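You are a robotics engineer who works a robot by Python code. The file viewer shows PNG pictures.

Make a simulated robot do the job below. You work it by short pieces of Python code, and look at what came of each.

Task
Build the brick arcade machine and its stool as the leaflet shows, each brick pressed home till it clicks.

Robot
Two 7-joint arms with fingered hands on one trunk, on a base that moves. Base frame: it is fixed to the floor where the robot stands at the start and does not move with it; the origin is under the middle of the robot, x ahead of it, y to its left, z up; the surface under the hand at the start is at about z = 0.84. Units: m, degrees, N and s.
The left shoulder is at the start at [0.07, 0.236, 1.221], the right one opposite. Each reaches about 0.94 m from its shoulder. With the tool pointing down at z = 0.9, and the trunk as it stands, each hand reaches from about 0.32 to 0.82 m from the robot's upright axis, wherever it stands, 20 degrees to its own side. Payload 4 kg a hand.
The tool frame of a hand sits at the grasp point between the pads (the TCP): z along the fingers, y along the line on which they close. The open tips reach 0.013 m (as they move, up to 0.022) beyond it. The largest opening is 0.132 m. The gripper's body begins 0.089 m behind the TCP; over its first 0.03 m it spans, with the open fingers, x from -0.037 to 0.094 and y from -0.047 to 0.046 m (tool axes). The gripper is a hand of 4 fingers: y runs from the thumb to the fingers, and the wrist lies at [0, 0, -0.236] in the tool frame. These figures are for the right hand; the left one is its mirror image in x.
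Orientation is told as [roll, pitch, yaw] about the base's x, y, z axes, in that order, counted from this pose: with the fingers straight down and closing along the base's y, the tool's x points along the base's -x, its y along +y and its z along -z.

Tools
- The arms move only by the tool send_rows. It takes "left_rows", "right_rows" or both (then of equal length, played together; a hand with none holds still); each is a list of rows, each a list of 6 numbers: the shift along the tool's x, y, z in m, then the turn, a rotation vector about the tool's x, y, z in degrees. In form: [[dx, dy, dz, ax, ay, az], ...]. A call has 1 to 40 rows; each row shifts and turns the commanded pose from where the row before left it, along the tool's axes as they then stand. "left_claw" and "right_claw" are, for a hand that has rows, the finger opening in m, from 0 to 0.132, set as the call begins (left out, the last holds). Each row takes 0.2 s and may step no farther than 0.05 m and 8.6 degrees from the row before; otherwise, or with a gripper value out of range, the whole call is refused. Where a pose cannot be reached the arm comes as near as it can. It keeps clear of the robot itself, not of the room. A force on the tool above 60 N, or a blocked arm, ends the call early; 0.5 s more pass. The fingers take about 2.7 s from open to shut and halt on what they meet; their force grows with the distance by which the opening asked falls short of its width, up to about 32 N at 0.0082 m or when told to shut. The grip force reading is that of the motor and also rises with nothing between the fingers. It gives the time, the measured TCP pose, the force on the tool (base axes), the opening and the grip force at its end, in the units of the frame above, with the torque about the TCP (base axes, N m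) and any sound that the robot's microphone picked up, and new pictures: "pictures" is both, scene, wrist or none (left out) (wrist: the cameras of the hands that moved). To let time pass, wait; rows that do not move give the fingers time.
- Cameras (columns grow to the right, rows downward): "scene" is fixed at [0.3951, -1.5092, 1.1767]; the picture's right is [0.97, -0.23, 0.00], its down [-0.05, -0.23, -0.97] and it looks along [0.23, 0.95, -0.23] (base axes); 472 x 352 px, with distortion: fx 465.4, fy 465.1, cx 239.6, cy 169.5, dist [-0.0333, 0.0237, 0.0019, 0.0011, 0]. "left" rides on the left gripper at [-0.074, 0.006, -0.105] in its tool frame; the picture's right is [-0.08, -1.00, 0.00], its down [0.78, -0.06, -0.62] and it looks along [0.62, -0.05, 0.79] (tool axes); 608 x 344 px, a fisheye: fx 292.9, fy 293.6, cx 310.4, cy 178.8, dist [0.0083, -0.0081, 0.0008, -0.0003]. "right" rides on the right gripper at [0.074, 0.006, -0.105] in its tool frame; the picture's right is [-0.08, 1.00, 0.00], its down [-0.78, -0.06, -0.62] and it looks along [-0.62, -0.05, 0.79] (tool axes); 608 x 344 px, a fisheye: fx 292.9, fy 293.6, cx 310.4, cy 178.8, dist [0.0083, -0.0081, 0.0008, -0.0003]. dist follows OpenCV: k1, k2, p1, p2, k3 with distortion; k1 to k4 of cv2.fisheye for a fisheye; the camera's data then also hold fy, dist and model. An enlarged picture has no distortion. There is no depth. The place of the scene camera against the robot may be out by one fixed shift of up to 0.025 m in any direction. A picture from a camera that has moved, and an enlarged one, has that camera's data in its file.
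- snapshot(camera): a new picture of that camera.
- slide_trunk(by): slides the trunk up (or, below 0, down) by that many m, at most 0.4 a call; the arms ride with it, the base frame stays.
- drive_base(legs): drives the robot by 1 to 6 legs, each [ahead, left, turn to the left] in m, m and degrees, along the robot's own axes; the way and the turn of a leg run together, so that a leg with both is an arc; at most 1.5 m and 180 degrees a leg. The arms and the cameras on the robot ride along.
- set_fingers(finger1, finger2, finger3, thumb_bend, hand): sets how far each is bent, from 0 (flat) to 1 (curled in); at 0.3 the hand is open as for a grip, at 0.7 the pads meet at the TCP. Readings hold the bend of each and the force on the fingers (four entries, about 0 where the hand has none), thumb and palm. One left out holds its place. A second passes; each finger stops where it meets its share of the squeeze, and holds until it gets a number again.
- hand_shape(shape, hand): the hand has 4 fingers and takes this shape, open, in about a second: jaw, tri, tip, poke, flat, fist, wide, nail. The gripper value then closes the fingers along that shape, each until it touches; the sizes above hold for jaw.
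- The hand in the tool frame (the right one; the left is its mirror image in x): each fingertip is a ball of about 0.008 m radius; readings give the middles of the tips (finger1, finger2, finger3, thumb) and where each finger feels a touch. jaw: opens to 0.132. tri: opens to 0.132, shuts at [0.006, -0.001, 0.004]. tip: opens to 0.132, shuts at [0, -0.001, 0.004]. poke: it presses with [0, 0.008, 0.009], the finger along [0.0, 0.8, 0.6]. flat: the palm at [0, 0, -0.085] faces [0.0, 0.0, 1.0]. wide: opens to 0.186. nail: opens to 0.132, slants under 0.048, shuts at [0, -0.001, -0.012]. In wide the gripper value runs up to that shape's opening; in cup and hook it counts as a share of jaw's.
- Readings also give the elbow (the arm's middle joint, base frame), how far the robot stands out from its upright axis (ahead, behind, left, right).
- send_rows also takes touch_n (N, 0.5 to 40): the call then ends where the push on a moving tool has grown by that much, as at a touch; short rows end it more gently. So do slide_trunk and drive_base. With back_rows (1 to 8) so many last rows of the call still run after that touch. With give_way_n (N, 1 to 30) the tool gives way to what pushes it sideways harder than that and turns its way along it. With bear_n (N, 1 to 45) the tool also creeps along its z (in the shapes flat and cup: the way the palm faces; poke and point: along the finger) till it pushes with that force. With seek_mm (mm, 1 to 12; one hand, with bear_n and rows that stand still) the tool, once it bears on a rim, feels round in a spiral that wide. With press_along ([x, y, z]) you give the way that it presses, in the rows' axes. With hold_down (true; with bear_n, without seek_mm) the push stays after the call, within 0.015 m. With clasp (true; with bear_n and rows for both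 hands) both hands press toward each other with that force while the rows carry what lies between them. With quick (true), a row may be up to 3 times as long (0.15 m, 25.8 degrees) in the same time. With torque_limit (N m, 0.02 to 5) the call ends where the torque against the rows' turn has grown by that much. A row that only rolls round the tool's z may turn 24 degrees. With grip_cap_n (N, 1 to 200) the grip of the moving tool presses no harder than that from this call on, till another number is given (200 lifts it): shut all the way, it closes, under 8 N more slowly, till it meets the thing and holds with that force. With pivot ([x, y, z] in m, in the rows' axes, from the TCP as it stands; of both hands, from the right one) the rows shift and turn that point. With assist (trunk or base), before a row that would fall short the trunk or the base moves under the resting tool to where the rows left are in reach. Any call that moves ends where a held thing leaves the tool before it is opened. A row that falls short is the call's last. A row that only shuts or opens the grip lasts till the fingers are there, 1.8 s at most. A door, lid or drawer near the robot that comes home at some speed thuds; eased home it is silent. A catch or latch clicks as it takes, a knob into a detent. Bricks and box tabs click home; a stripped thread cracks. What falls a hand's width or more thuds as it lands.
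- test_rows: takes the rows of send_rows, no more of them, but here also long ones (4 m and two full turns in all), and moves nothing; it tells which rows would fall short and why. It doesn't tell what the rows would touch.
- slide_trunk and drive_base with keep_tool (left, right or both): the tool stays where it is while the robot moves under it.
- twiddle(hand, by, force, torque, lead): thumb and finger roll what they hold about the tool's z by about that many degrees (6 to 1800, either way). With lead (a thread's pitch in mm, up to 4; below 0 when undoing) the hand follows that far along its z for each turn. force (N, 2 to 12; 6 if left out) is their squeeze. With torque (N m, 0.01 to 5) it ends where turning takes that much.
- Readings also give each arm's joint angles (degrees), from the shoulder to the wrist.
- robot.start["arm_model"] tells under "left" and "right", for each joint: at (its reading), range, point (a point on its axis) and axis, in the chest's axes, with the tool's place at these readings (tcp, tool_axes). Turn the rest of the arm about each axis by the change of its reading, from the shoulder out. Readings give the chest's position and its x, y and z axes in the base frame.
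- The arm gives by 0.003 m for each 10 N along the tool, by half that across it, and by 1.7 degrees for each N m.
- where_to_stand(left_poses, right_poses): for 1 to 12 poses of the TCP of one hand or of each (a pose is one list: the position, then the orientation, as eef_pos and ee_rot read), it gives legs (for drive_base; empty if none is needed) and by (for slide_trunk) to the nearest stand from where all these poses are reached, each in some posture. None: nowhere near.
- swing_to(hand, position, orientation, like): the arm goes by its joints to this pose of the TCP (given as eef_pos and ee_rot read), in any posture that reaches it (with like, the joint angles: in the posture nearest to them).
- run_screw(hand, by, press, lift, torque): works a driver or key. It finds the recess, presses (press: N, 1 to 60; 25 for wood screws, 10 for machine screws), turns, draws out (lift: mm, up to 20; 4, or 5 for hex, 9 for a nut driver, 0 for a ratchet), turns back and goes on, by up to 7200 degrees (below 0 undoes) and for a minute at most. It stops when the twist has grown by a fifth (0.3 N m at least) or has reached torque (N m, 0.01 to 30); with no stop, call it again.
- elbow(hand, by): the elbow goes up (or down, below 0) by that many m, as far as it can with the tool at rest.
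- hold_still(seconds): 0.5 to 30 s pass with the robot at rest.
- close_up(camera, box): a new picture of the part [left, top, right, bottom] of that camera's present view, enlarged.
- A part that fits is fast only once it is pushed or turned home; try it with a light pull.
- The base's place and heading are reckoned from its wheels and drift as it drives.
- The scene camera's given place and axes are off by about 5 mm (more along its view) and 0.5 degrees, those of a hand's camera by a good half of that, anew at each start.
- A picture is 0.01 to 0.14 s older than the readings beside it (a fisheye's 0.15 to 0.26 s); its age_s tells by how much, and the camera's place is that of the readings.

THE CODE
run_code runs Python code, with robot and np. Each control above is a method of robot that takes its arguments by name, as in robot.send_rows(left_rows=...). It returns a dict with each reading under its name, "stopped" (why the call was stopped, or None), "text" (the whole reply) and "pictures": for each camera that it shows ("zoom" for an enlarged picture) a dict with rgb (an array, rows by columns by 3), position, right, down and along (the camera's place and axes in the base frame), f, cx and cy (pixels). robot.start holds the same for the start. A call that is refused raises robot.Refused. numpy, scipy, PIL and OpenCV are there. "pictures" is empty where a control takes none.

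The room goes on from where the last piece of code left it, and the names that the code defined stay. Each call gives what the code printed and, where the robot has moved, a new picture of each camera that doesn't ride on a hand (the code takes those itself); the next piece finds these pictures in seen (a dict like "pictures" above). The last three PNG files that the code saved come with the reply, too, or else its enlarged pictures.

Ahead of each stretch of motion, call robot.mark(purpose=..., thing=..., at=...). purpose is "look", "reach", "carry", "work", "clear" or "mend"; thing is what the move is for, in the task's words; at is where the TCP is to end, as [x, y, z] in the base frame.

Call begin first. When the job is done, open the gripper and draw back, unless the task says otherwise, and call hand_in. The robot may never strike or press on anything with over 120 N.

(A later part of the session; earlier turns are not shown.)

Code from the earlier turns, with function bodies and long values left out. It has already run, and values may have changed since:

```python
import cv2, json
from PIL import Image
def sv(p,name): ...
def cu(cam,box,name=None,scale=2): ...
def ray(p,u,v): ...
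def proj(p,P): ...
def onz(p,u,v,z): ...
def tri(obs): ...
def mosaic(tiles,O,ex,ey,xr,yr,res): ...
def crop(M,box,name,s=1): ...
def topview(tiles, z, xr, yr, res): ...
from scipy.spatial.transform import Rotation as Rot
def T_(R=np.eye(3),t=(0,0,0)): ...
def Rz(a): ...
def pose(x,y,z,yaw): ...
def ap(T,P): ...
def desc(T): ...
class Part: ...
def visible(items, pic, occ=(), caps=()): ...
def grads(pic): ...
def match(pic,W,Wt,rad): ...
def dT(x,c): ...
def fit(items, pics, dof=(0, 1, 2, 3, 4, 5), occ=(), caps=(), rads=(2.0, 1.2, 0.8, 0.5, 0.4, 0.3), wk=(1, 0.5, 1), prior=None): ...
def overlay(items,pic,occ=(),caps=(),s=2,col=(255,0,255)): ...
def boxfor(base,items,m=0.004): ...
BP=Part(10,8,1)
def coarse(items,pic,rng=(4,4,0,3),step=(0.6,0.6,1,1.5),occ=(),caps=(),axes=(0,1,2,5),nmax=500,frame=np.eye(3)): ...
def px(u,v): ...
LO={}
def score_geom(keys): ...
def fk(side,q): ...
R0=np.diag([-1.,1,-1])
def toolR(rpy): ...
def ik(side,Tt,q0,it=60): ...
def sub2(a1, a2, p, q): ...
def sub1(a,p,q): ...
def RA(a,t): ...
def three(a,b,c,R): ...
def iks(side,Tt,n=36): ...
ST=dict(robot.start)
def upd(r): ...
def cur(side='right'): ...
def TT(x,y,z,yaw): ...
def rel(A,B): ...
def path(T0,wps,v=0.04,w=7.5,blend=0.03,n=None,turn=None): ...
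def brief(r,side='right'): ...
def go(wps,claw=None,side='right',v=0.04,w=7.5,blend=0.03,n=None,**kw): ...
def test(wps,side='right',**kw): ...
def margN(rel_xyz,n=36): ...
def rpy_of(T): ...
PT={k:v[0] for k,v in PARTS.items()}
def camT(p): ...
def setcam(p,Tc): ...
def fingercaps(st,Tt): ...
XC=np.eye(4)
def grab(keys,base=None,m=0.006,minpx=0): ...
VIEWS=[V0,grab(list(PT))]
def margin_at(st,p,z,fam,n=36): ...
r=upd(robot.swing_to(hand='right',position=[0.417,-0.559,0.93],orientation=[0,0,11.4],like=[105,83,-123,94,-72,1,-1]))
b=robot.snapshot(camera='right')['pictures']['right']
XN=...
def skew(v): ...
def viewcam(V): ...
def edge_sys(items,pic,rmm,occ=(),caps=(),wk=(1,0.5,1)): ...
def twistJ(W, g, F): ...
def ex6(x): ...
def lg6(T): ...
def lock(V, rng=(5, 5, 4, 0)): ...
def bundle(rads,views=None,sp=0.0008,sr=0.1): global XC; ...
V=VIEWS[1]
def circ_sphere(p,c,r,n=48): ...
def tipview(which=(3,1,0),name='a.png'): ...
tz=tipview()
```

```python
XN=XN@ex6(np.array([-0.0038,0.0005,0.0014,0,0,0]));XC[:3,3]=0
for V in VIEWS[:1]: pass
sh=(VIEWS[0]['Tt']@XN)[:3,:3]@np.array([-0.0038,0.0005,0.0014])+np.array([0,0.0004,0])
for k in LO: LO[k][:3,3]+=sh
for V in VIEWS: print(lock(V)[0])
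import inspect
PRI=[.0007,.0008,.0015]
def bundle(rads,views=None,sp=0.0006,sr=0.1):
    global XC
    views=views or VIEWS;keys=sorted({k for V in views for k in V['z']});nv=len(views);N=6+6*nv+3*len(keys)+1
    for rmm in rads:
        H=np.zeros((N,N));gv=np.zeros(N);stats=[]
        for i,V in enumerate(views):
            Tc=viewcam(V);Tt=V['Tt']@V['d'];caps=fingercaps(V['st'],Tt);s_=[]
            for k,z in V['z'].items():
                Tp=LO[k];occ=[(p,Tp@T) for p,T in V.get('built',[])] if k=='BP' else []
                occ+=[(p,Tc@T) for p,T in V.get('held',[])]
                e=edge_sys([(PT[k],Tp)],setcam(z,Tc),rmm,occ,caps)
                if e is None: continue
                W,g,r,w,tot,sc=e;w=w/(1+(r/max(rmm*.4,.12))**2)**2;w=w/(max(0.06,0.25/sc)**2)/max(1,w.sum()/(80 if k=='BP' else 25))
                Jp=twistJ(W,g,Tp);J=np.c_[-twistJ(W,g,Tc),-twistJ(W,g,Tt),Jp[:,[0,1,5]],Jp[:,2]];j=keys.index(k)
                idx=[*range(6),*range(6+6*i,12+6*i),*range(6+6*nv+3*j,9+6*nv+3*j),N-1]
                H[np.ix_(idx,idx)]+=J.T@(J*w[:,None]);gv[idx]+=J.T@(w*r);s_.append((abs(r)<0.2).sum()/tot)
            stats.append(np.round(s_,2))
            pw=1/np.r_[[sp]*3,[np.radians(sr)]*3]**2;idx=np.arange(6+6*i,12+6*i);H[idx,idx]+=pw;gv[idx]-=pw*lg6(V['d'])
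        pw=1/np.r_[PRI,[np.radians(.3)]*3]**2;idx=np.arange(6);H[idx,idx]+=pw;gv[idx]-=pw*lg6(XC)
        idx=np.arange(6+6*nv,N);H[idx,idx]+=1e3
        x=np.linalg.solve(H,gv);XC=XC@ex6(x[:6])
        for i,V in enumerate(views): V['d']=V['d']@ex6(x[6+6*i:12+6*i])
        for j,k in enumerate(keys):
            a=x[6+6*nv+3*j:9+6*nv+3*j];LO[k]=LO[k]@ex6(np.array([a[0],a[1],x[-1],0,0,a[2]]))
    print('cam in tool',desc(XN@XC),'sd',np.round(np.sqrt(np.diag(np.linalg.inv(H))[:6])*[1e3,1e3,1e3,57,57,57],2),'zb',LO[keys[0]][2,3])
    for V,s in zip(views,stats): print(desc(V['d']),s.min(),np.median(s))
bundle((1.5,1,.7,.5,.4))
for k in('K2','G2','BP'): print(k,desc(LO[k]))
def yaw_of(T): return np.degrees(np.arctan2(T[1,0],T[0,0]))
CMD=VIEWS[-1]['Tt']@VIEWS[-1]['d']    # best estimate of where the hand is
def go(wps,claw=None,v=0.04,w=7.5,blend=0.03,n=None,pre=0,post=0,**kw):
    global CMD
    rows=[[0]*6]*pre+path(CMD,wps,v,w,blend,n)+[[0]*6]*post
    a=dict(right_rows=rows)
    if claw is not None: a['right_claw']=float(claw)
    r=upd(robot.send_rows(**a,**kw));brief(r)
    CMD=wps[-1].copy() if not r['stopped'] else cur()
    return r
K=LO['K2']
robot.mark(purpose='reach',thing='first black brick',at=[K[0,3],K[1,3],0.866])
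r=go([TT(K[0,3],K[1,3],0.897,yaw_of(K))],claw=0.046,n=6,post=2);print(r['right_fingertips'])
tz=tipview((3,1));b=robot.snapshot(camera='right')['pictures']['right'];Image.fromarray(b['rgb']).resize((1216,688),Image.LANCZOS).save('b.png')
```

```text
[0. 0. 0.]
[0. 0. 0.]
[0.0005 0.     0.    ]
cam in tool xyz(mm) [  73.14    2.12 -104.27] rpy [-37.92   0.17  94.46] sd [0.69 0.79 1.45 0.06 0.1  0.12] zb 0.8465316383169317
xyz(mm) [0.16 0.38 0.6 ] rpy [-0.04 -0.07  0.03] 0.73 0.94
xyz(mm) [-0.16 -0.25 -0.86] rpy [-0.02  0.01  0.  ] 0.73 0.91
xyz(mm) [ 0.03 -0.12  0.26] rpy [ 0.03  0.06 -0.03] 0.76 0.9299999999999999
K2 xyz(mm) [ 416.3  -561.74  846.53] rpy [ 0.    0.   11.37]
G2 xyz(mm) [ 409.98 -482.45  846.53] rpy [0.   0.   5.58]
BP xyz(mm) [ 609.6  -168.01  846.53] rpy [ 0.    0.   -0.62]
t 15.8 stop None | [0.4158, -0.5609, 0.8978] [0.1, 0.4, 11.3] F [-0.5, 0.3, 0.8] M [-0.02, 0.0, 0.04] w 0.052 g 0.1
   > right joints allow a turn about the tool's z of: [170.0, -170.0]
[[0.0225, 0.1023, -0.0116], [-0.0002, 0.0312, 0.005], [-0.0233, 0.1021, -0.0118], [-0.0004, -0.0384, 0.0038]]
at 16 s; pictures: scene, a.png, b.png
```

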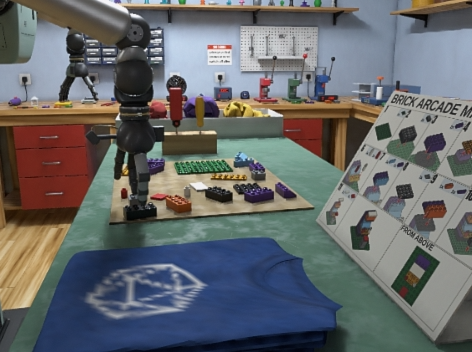

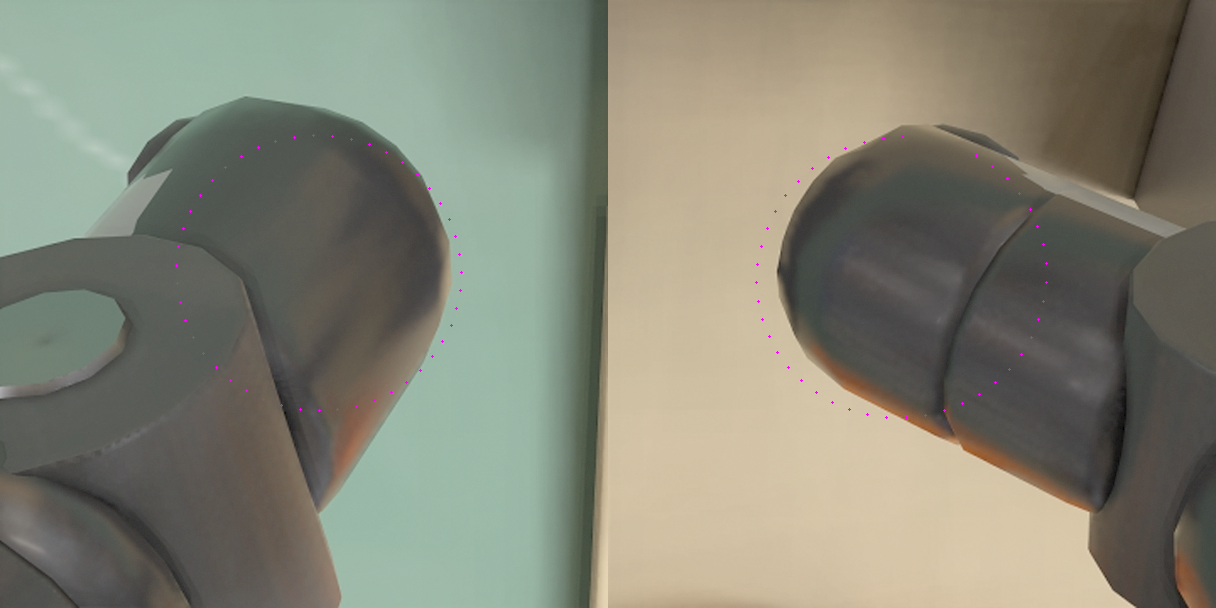

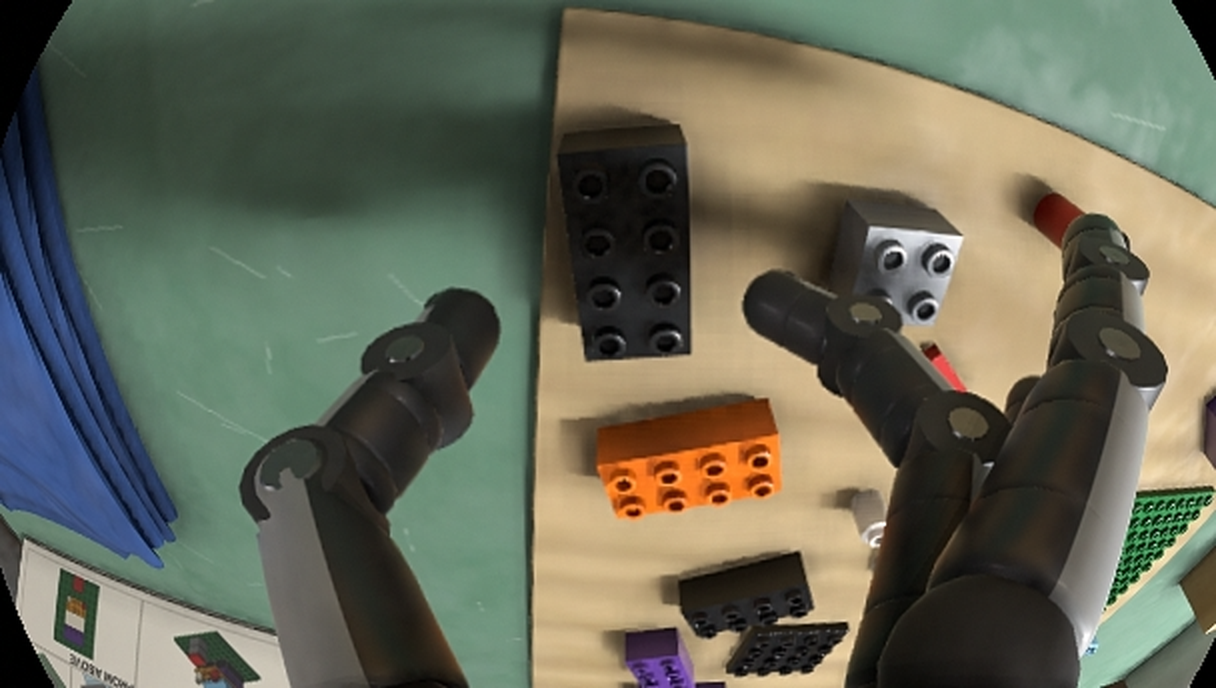

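```python
b=robot.snapshot(camera='right')['pictures']['right'];bt=setcam(b,XN@XC)
def onx(p,u,v,x):
    d=ray(p,u,v)[0];return p['position']+d*(x-p['position'][0])/d[0]
for nm,(u,v),x in (('fDIP',(872,314),.009),('fPIP',(965,424),.010),('tIP',(403,350),.011),('tMCP',(290,462),.013),('f1DIP',(1118,257),.032),('f1PIP',(1120,343),.033)): print(nm,onx(bt,u/2,v/2,x))
tz=tipview((3,1))
z=cu('scene',[105,130,185,225],'b.png',2)
V=grab(['K2','G2','OR','K1','KP','P4'],b);V['Tt']=cur();VIEWS.append(V);print(lock(V)[0]);bundle((1.5,1,.7,.5,.4))
print('cmd',desc(CMD),'\nvis',desc(V['Tt']@V['d']@np.linalg.inv(T_(R0))),'\nread',desc(cur()@T_(R0)))
```

```text
fDIP [ 0.009   0.0476 -0.0128]
fPIP [ 0.01    0.0526 -0.0459]
tIP [ 0.011  -0.0449 -0.0175]
tMCP [ 0.013  -0.0559 -0.0487]
f1DIP [ 0.032   0.0903 -0.0308]
f1PIP [ 0.033   0.0671 -0.0564]
[0.0013 0.001  0.    ]
cam in tool xyz(mm) [  73.37    2.16 -104.4 ] rpy [-37.91   0.18  94.37] sd [0.69 0.78 1.43 0.05 0.09 0.11] zb 0.846699993106821
xyz(mm) [0.14 0.55 0.53] rpy [-0.03 -0.07  0.02] 0.73 0.945
xyz(mm) [-0.2  -0.06 -0.95] rpy [-0.01  0.01 -0.  ] 0.73 0.915
xyz(mm) [-0.4  -0.02  0.2 ] rpy [ 0.04  0.06 -0.04] 0.76 0.9299999999999999
xyz(mm) [ 0.57 -0.44  0.23] rpy [-0.02 -0.    0.01] 0.88 0.95
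cmd xyz(mm) [ 416.3  -561.74  897.  ] rpy [ 180.      0.   -168.63] 
vis xyz(mm) [ 415.33 -561.44  897.58] rpy [ 0.12  0.4  11.29] 
read xyz(mm) [ 415.8 -560.9  897.8] rpy [ 0.1  0.4 11.3]
at 16 s; pictures: a.png, b.png
```

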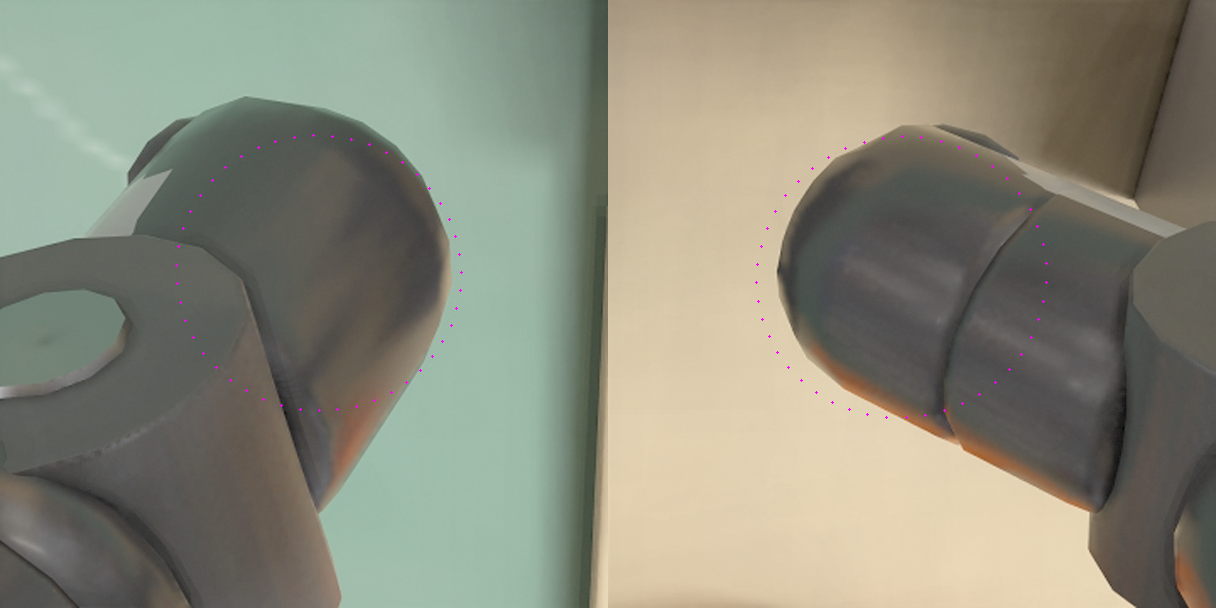

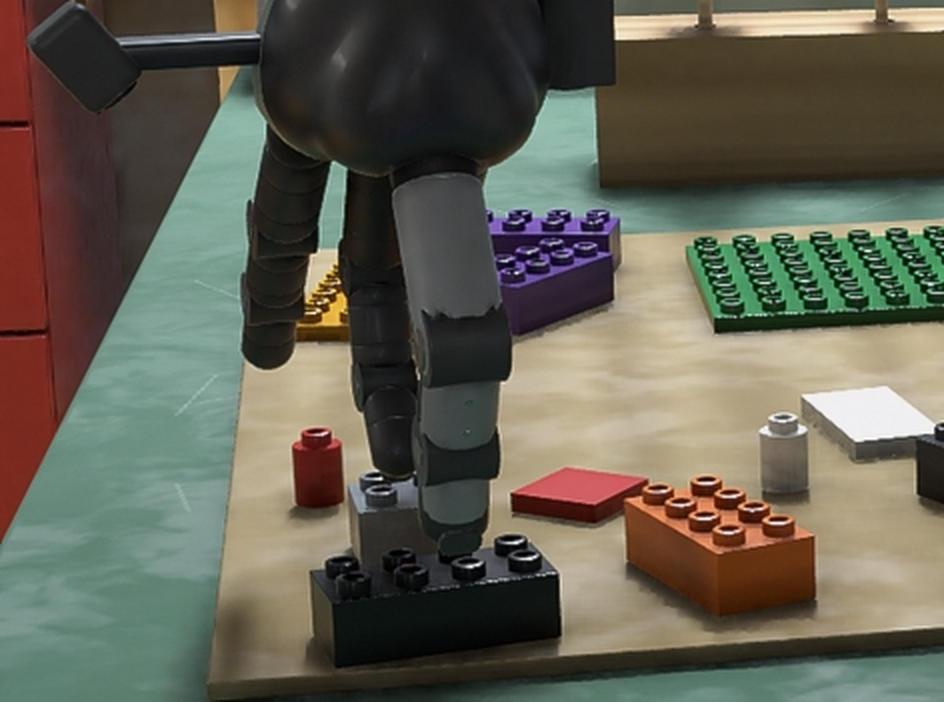

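```python
CMD=V['Tt']@V['d'];K=LO['K2'];ZB=K[2,3]
r=go([TT(K[0,3],K[1,3],ZB+0.019,yaw_of(K))],v=0.012);print(r['right_fingertips'])
r=upd(robot.send_rows(right_rows=[[0]*6],right_claw=0.0));brief(r);print(r['right_fingertips'],r['right_finger forces']);print(r['text'])
b=robot.snapshot(camera='right')['pictures']['right'];Image.fromarray(b['rgb']).resize((1216,688),Image.LANCZOS).save('b.png')
z=cu('scene',[105,165,185,225],'a.png',2)
```

```text
t 17.0 stop None | [0.416, -0.5629, 0.8643] [-0.1, 0.0, 11.3] F [0.1, 0.8, 0.1] M [0.01, 0.05, -0.01] w 0.0471 g 0.1
   > right joints allow a turn about the tool's z of: [170.0, -170.0]
[[0.0232, 0.1009, -0.0108], [0.0001, 0.0303, 0.0051], [-0.0227, 0.1012, -0.0115], [0.0002, -0.0323, 0.003]]
t 18.5 stop None | [0.4157, -0.5631, 0.8683] [-0.1, 0.0, 11.3] F [0.8, -1.2, 5.4] M [0.0, 0.0, 0.01] w 0.0218 g 0.1
   > right joints allow a turn about the tool's z of: [170.0, -170.0]
[[0.0232, 0.1009, -0.0108], [-0.0002, 0.0209, 0.0053], [-0.0227, 0.1012, -0.0115], [-0.0004, -0.0213, 0.0043]] [0.1, 0.1, 0.1, 0.0, 0.0, 0.0]
time: 18.5
left_eef_pos: [0.1993, 0.619, 1.0006]
left_ee_rot: [0.1, 0.0, 69.8]
left_ft_force: [-0.3, 0.6, -0.8]
left_mean force: [-0.05, 0.19, -0.14]
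left_torque: [-0.02, -0.01, -0.04]
left_gripper_width: 0.1318
left_grip_force: 0.0
left_shape: jaw
left_bend: [0.3, 0.3, 0.3, 0.3]
left_finger forces: [0.0, 0.0, 0.0, 0.0, 0.0, 0.0]
left_fingertips: [[-0.0235, 0.0742, 0.0053], [0.0, 0.0744, 0.0049], [0.0234, 0.0735, 0.0059], [-0.0002, -0.0763, 0.004]]
left_joint angles: [61.4, 120.2, -82.4, 114.2, -68.4, 5.6, -114.1]
left_elbow: [-0.0556, 0.5516, 1.4143]
right_eef_pos: [0.4157, -0.5631, 0.8683]
right_ee_rot: [-0.1, 0.0, 11.3]
right_ft_force: [0.8, -1.2, 5.4]
right_mean force: [-0.07, -0.31, 1.21]
right_torque: [0.0, 0.0, 0.01]
right_gripper_width: 0.0218
right_grip_force: 0.1
right_shape: tip
right_bend: [0.02, 0.62, 0.02, 0.64]
right_finger forces: [0.1, 0.1, 0.1, 0.0, 0.0, 0.0]
right_fingertips: [[0.0232, 0.1009, -0.0108], [-0.0002, 0.0209, 0.0053], [-0.0227, 0.1012, -0.0115], [-0.0004, -0.0213, 0.0043]]
right_joint angles: [89.7, 77.5, -120.4, 87.3, -59.3, 1.2, -1.1]
right_elbow: [0.171, -0.5667, 1.323]
right joints allow a turn about the tool's z of: [170.0, -170.0]
trunk travel left (down, up): [-0.82, 0.12]
robot x, y, heading: [0.0004, -0.0027, -0.2]
stands out: [0.461, 0.288, 0.719, 0.633]
chest position: [0.0013, -0.0002, 1.3391]
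chest axes: [[1.0, -0.0001, -0.0011], [0.0001, 1.0, -0.0004], [0.0011, 0.0004, 1.0]]
at 19 s; pictures: scene, b.png, a.png
```

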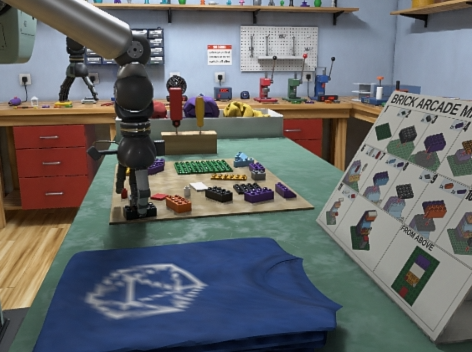

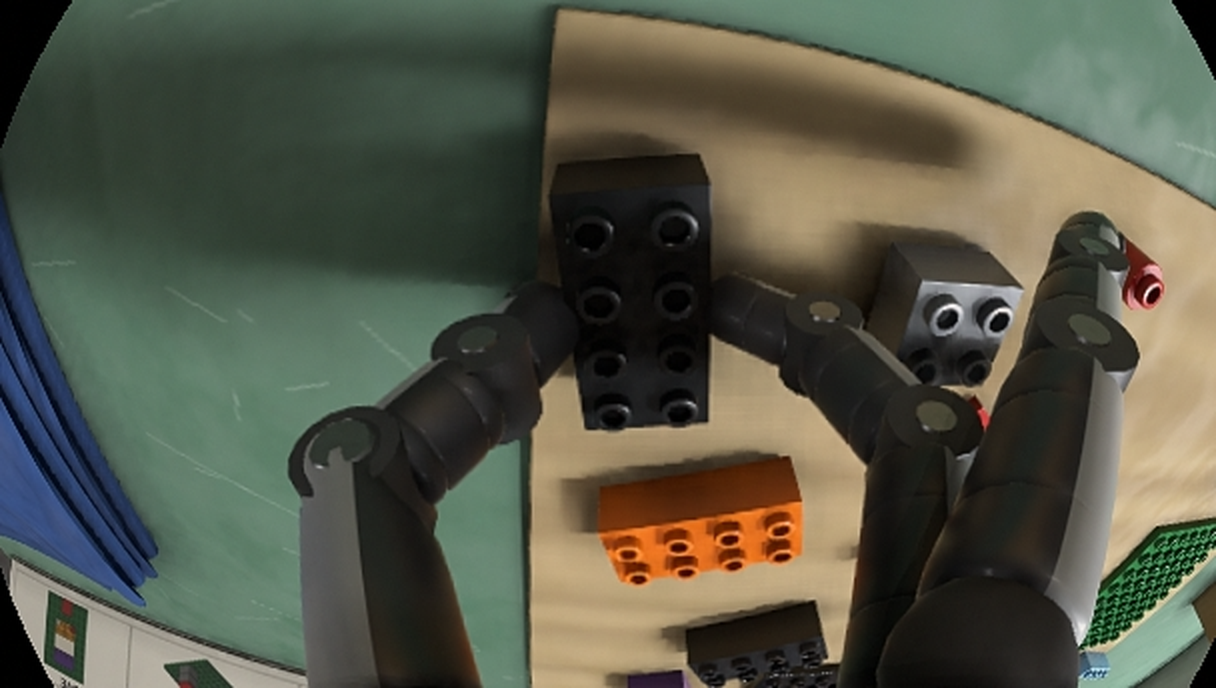

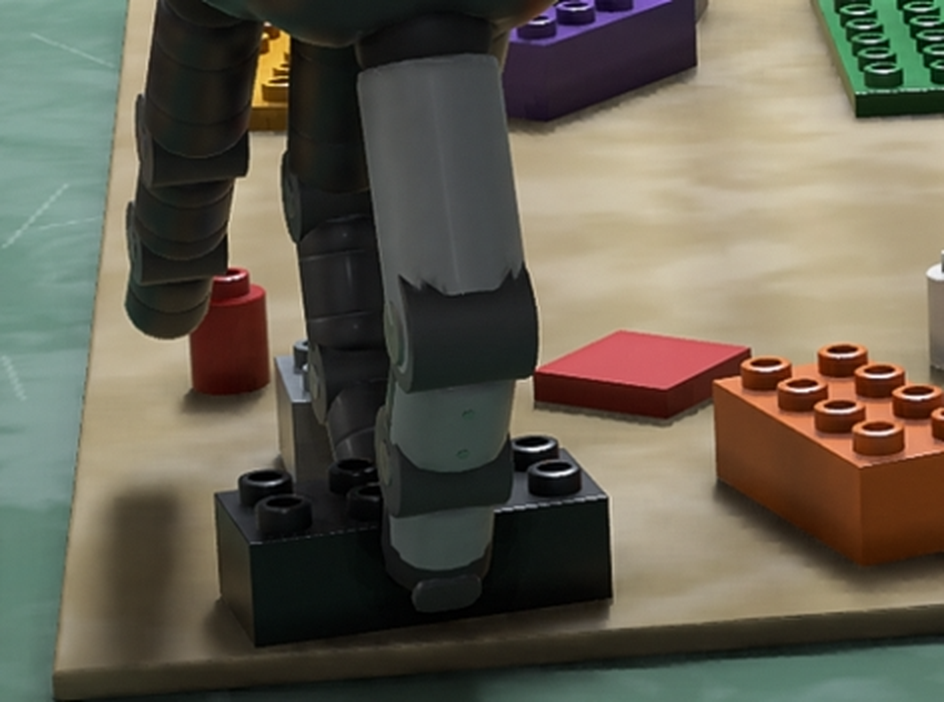

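```python
r=upd(robot.hold_still(seconds=0.5));brief(r);print([ (k,v) for k,v in r.items() if k.startswith('right')])
tz=tipview((3,1))
def measure(items,Tc,base=None,occ=(),dof=(0,1,2,3,4,5),rng=(4,4,4,4),step=(.6,.6,1,2),m=0.006,show=None,Tt=None,rads=(1.2,.8,.6,.5,.4,.3)):
    # items are given in the frame in which the camera has pose Tc; Tt: tool pose in that frame (for finger masks)
    base=base or robot.snapshot(camera='right')['pictures']['right']
    z=setcam(cu('right',boxfor(setcam(base,Tc),items,m)),Tc)
    Tt=Tc@np.linalg.inv(XN@XC);caps=fingercaps(ST,Tt)
    D=np.eye(4)
    if rng is not None: D,s=coarse(items,z,rng=rng,step=step,occ=occ,caps=caps)
    D2,info=fit([(p,D@T) for p,T in items],[z],dof=dof,occ=occ,caps=caps,rads=rads);D=D2@D
    im=overlay([(p,D@T) for p,T in items],z,occ,caps,s=1.5)
    if show: Image.fromarray(im).save(show)
    return D,info,im
def fingercaps(st,Tt):
    caps=[];tips=np.array(st['right_fingertips'])
    for i,t in enumerate(tips):
        x=t[0];y=abs(t[1])
        if i==3: ch=[t,(x,-np.interp(y,[.01,.038,.076],[.022,.045,.072]),-.0175),(x,-np.interp(y,[.01,.038,.076],[.045,.056,.058]),-.049),(x,-.03,-.09)];rr=[.0105,.015,.018,.018]
        elif y>0.09: ch=[t,(x,.090,-.031),(x,.067,-.056),(x,.035,-.09)];rr=[.0095,.013,.015,.015]
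        else: ch=[t,(x,np.interp(y,[.008,.031,.074],[.028,.0476,.074]),np.interp(y,[.008,.031,.074],[-.009,-.013,-.018])),(x,np.interp(y,[.008,.031,.074],[.046,.053,.06]),-.046),(x,.035,-.09)];rr=[.009,.013,.015,.015]
        ch=np.array(ch,float)
        for u in np.linspace(0,3,16): caps.append((ap(Tt,[np.interp(u,range(4),ch[:,k]) for k in range(3)]),np.interp(u,range(4),rr)))
    return caps
FL=T_(R0)
Hk=np.linalg.inv(CMD)@LO['K2']
D,info,im=measure([(PT['K2'],Hk)],XN@XC,show='b.png');Hk=D@Hk;print(desc(FL@Hk),info)
```

```text
t 19.0 stop None | [0.4164, -0.5632, 0.8647] [0.0, 0.0, 11.3] F [0.4, -0.8, 1.6] M [0.07, 0.0, 0.01] w 0.0194 g 32.6
[('right_eef_pos', [0.4164, -0.5632, 0.8647]), ('right_ee_rot', [0.0, 0.0, 11.3]), ('right_ft_force', [0.4, -0.8, 1.6]), ('right_mean force', [0.12, -1.1, 3.96]), ('right_torque', [0.07, 0.0, 0.01]), ('right_gripper_width', 0.0194), ('right_grip_force', 32.6), ('right_shape', 'tip'), ('right_bend', [0.04, 0.64, 0.04, 0.65]), ('right_finger forces', [0.1, 20.0, 0.0, 0.1, 20.1, 0.0]), ('right_fingertips', [[0.0234, 0.0994, -0.0082], [-0.0001, 0.0192, 0.0051], [-0.0224, 0.0976, -0.0092], [-0.0004, -0.0174, 0.0034]]), ('right_touch', [None, [0.0005, 0.017, 0.0056], None, [-0.0001, -0.0134, 0.0044]]), ('right_joint angles', [89.6, 77.5, -120.4, 87.2, -59.2, 1.3, -1.2]), ('right_elbow', [0.1747, -0.5686, 1.3219])]
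xyz(mm) [ -0.14   2.42 -20.24] rpy [0.13 0.   0.06] {'n': 493, 'inl': 0.95, 'med': 0.029}
at 19 s; pictures: scene, a.png, b.png
```

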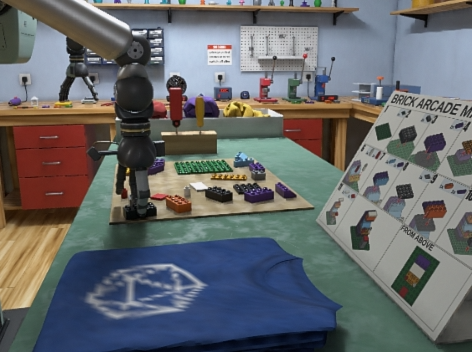

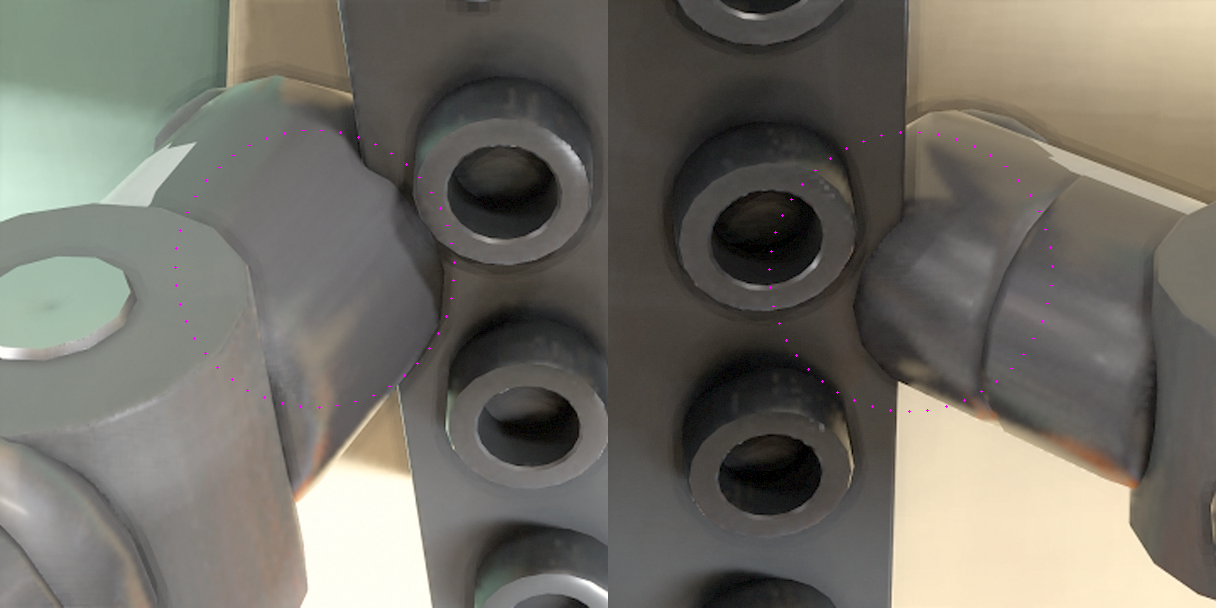

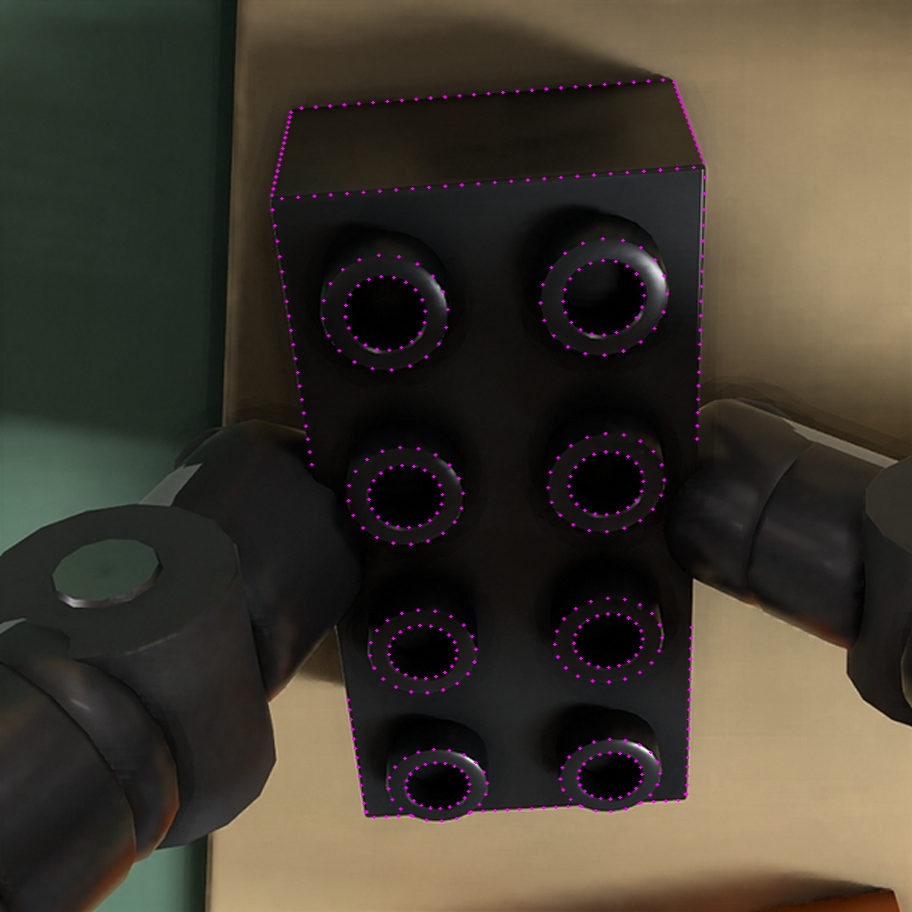

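```python
def slot(r0,r1,c0,c1,lev,yaw=0): return pose((4.5-(r0+r1)/2)*.016,(3.5-(c0+c1)/2)*.016,(1+lev)*.0064,yaw)
SL=dict(K2=slot(1,4,2,3,0),K1=slot(1,4,4,5,0),P1=slot(1,2,2,5,3),P2=slot(3,4,2,5,3),Y1=slot(1,6,2,3,6),Y2=slot(1,6,4,5,6),
 P3=slot(1,2,2,5,7),BS=slot(3,4,2,5,7),RR=slot(6,6,2,2,7),RW=slot(6,6,5,5,7),P4=slot(1,2,2,5,10),B1=slot(3,3,2,5,10),KP=slot(1,4,2,5,13),
 PS=slot(1,2,2,5,14),OR=slot(3,4,2,5,14),G1=slot(8,9,3,4,0),G2=slot(8,9,3,4,3),TW=slot(3,4,2,5,17),TR=slot(8,9,3,4,6))
BUILT=[]
def up(T,dz): return T_(t=(0,0,dz))@T
def tdesc(T): return desc(T@FL)
goal=LO['BP']@SL['K2']@np.linalg.inv(Hk);print(tdesc(goal))
a=up(CMD,0.05);c=goal.copy();c[2,3]=a[2,3]
wps=[a,c,up(goal,0.012)]
print(robot.test_rows(right_rows=path(CMD,wps))['text'])
```

```text
xyz(mm) [ 641.42 -154.07  873.34] rpy [-0.13 -0.   -0.6 ]
every row is in reach
right fingertips at the last pose, as now bent (base frame): [[0.619, -0.055, 0.896], [0.641, -0.135, 0.882], [0.665, -0.055, 0.896], [0.641, -0.171, 0.884]]
at 19 s; pictures: scene
```

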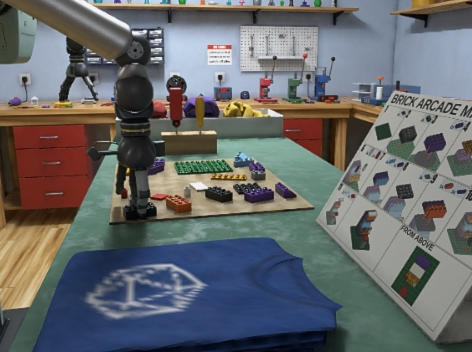

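```python
robot.mark(purpose='carry',thing='first black brick',at=goal[:3,3].tolist())
r=go(wps);print(r['right_fingertips'],r['right_finger forces'],r['right_joint angles'])
def look_place(k,H,show='a.png',rng=(4,4,4,0),hrng=(3,3,3,4)):
    base=robot.snapshot(camera='right')['pictures']['right'];X=XN@XC;p=PT[k]
    Bt=np.linalg.inv(cur())@LO['BP']
    st=[(PT[j],Bt@SL[j]) for j in BUILT]
    D,i1,im1=measure([(p,H)],X,base,rng=hrng if p.kind!='round' else (*hrng[:3],0),dof=(0,1,2,3,4) if p.kind=='round' else (0,1,2,3,4,5),m=0.008);H=D@H
    D,i2,im2=measure([(BP,Bt)]+st,X,base,occ=[(p,H)],rng=rng,step=(.6,.6,.8,1),m=0.002);Bt=D@Bt
    E=np.linalg.inv(Bt@SL[k])@H
    print(' in hand',desc(FL@H),i1);print(' plate',desc(cur()@Bt),i2);print(' brick vs slot',desc(E))
    if show: Image.fromarray(np.hstack([im1,im2])).save(show)
    return H,Bt,E
Hk,Bt,E=look_place('K2',Hk)
```

```text
t 22.5 stop None | [0.6435, -0.1531, 0.8847] [-0.4, -0.3, -0.1] F [-0.2, -0.1, -0.3] M [0.03, 0.01, 0.01] w 0.0194 g 31.5
   > right joints allow a turn about the tool's z of: [140.0, -240.0]
[[0.023, 0.0784, 0.0031], [-0.0001, 0.0192, 0.0051], [-0.0233, 0.0778, 0.0042], [-0.0002, -0.0159, 0.0037]] [0.0, 32.0, 0.0, 0.0, 31.9, 0.1] [83.9, 14.4, -109.6, 54.9, -68.9, 6.5, 43.0]
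 in hand xyz(mm) [  0.02   2.25 -18.18] rpy [-3.22  0.09  0.19] {'n': 494, 'inl': 0.94, 'med': 0.031}
 plate xyz(mm) [ 610.03 -168.75  842.52] rpy [ 0.05 -0.02 -0.45] {'n': 1158, 'inl': 0.87, 'med': 0.061}
 brick vs slot xyz(mm) [ 1.46  2.06 17.56] rpy [-3.67 -0.18  0.54]
at 23 s; pictures: scene, a.png
```

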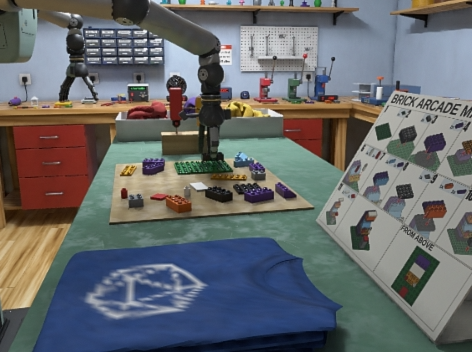

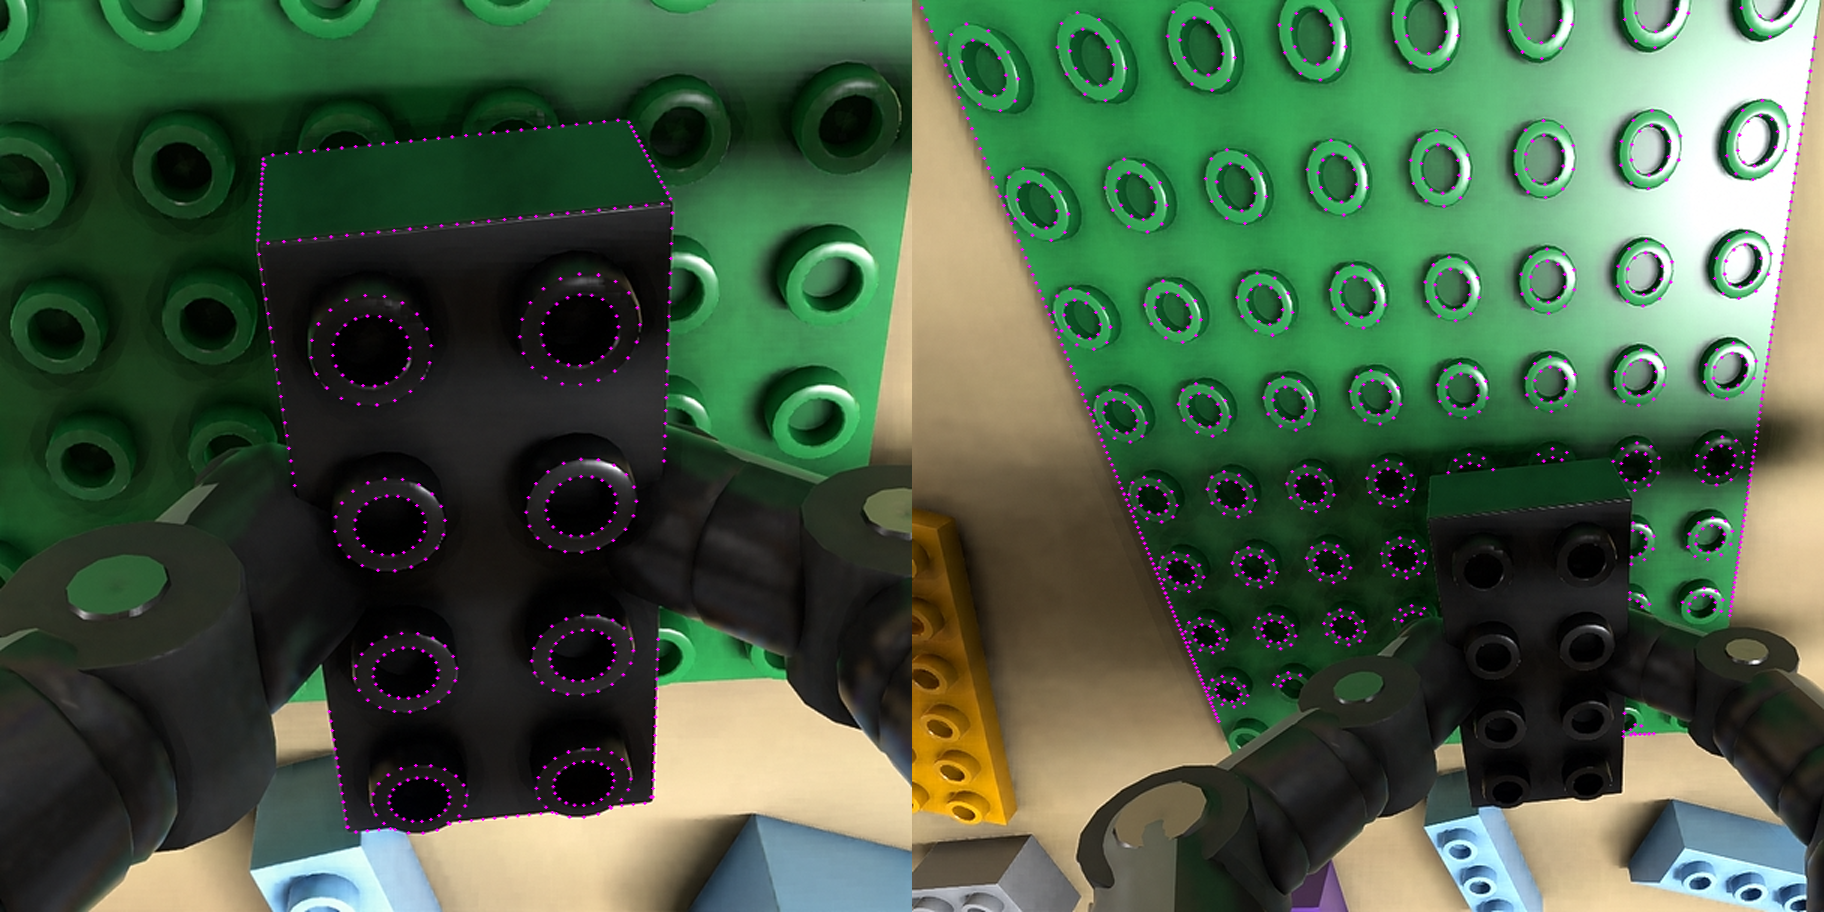

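```python
XG=T_(XN[:3,:3],[0.074,0.006,-0.105])
b=robot.snapshot(camera='right')['pictures']['right'];print(tdesc(camT(b)@np.linalg.inv(XG)),'| read',tdesc(cur()),'| cmd',tdesc(CMD))
Image.fromarray(b['rgb']).resize((1216,688),Image.LANCZOS).save('a.png')
Tq,_,_=fk('right',ST['right_joint angles']);print(tdesc(T_(np.array(ST['chest axes']).T,ST['chest position'])@Tq))
print(ST['right_bend'])
z=cu('scene',[170,120,249,179],'b.png',2.5)
for k in ('B1','Y1','P3'):
    Tk=np.linalg.inv(cur())@LO[k];D,i,im=measure([(PT[k],Tk)],XN@XC,b,occ=[(PT['K2'],Hk)],rng=(4,4,6,0),dof=(0,1,2,5));print(k,desc(cur()@D@Tk),'map',desc(LO[k]),i)
```

```text
xyz(mm) [ 643.03 -154.58  885.35] rpy [-0.19 -0.4  -0.1 ] | read xyz(mm) [ 643.5 -153.1  884.7] rpy [-0.4 -0.3 -0.1] | cmd xyz(mm) [ 641.42 -154.07  885.34] rpy [-0.13 -0.   -0.6 ]
xyz(mm) [ 641.84 -152.82  887.99] rpy [-0.31 -0.6  -0.16]
[0.27, 0.63, 0.27, 0.65]
B1 xyz(mm) [ 735.73 -167.75  843.27] rpy [ -0.   -0.  -76.6] map xyz(mm) [ 735.73 -166.73  846.7 ] rpy [  0.     0.   -76.62] {'n': 345, 'inl': 0.97, 'med': 0.028}
Y1 xyz(mm) [ 661.16 -306.5   842.61] rpy [ -0.     0.   -20.15] map xyz(mm) [ 660.05 -305.35  846.7 ] rpy [  0.     0.   -20.28] {'n': 777, 'inl': 0.92, 'med': 0.069}
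P3 xyz(mm) [ 756.68 -251.85  841.38] rpy [ 0.  -0.  -1.6] map xyz(mm) [ 753.91 -250.27  846.7 ] rpy [ 0.    0.   -1.46] {'n': 38, 'inl': 0.97, 'med': 0.026}
at 23 s; pictures: a.png, b.png
```

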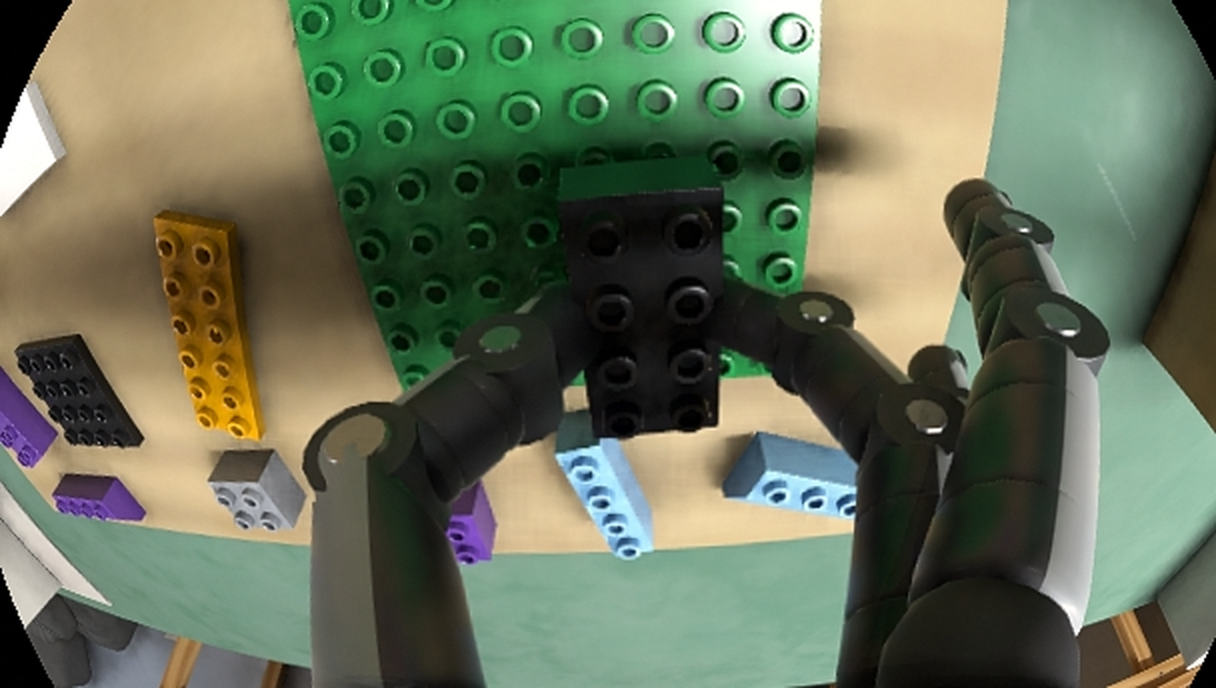

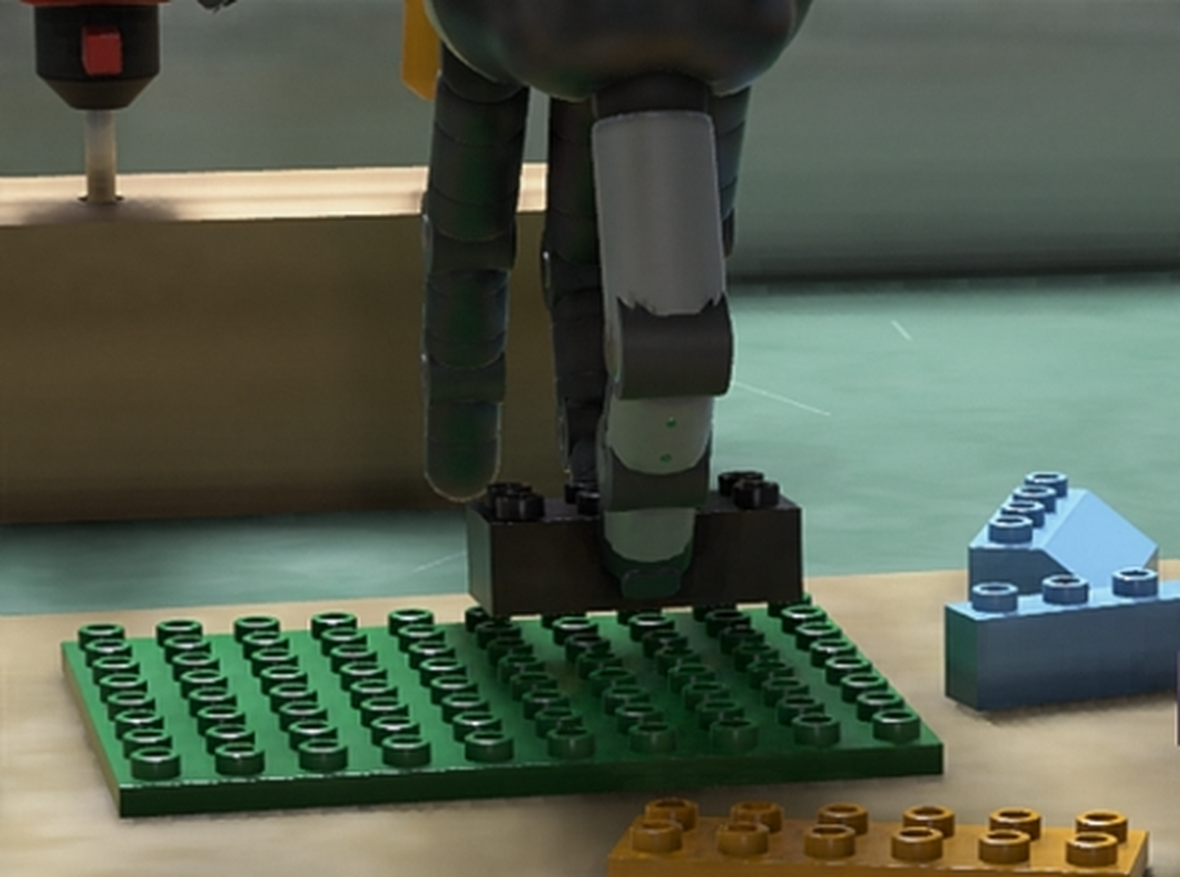

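```python
def aim(k,H,Bt,dz,off=(0,0)):
    # commanded pose that brings the held part dz above its slot
    return CMD@Bt@SL[k]@T_(t=(off[0],off[1],dz))@np.linalg.inv(H)
r=go([aim('K2',Hk,Bt,0.0062)],v=0.006,w=2);print(r['right_fingertips'])
Hk,Bt,E=look_place('K2',Hk,show=None)
```

```text
t 24.2 stop None | [0.6415, -0.1555, 0.8747] [3.6, -0.2, -1.1] F [0.4, -0.4, 1.3] M [-0.01, -0.02, -0.03] w 0.0194 g 32.3
   > right joints allow a turn about the tool's z of: [140.0, -240.0]
[[0.023, 0.0784, 0.0031], [-0.0001, 0.0192, 0.0051], [-0.0233, 0.0778, 0.0042], [-0.0002, -0.0159, 0.0037]]
 in hand xyz(mm) [ -0.06   2.29 -17.96] rpy [-3.66 -0.    0.2 ] {'n': 496, 'inl': 0.96, 'med': 0.039}
 plate xyz(mm) [ 611.37 -167.87  846.25] rpy [ 0.07  0.05 -0.57] {'n': 1111, 'inl': 0.87, 'med': 0.064}
 brick vs slot xyz(mm) [-1.97  0.09  4.28] rpy [-0.14 -0.27 -0.32]
at 24 s; pictures: scene, 187_zoom.png, 188_zoom.png
```

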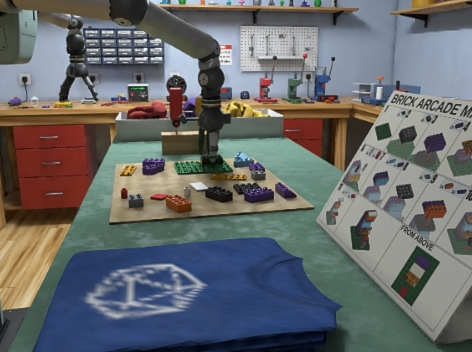

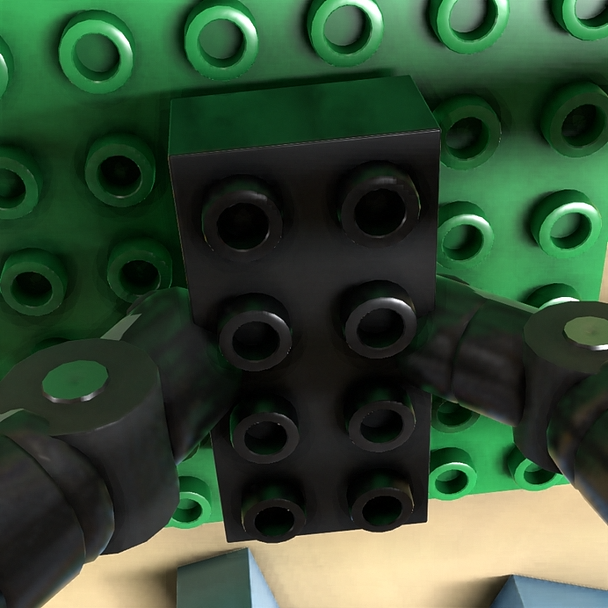

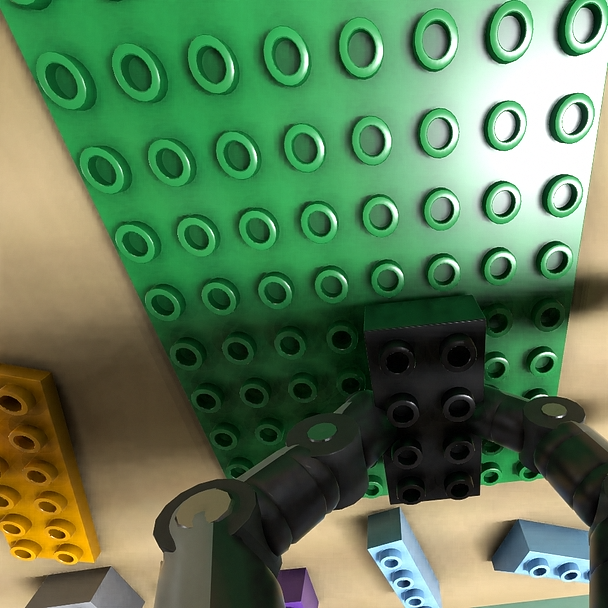

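```python
r=upd(robot.hold_still(seconds=0.5));brief(r);print(r['right_mean force'])
Hk,Bt,E=look_place('K2',Hk,show='a.png');print(tdesc(CMD))
```

```text
t 24.7 stop None | [0.6412, -0.1557, 0.8746] [3.6, -0.1, -1.1] F [0.2, -0.5, 1.3] M [0.0, 0.01, 0.0] w 0.0194 g 31.5
[0.02, -0.05, 1.13]
 in hand xyz(mm) [  0.01   2.38 -17.62] rpy [-3.52 -0.01  0.14] {'n': 496, 'inl': 0.95, 'med': 0.037}
 plate xyz(mm) [ 611.31 -167.13  846.66] rpy [ 0.05  0.17 -0.57] {'n': 1110, 'inl': 0.86, 'med': 0.065}
 brick vs slot xyz(mm) [-2.19 -0.78  4.19] rpy [ 0.03 -0.29 -0.39]
xyz(mm) [ 639.89 -157.2   873.8 ] rpy [ 3.54  0.19 -1.15]
at 25 s; pictures: scene, a.png
```

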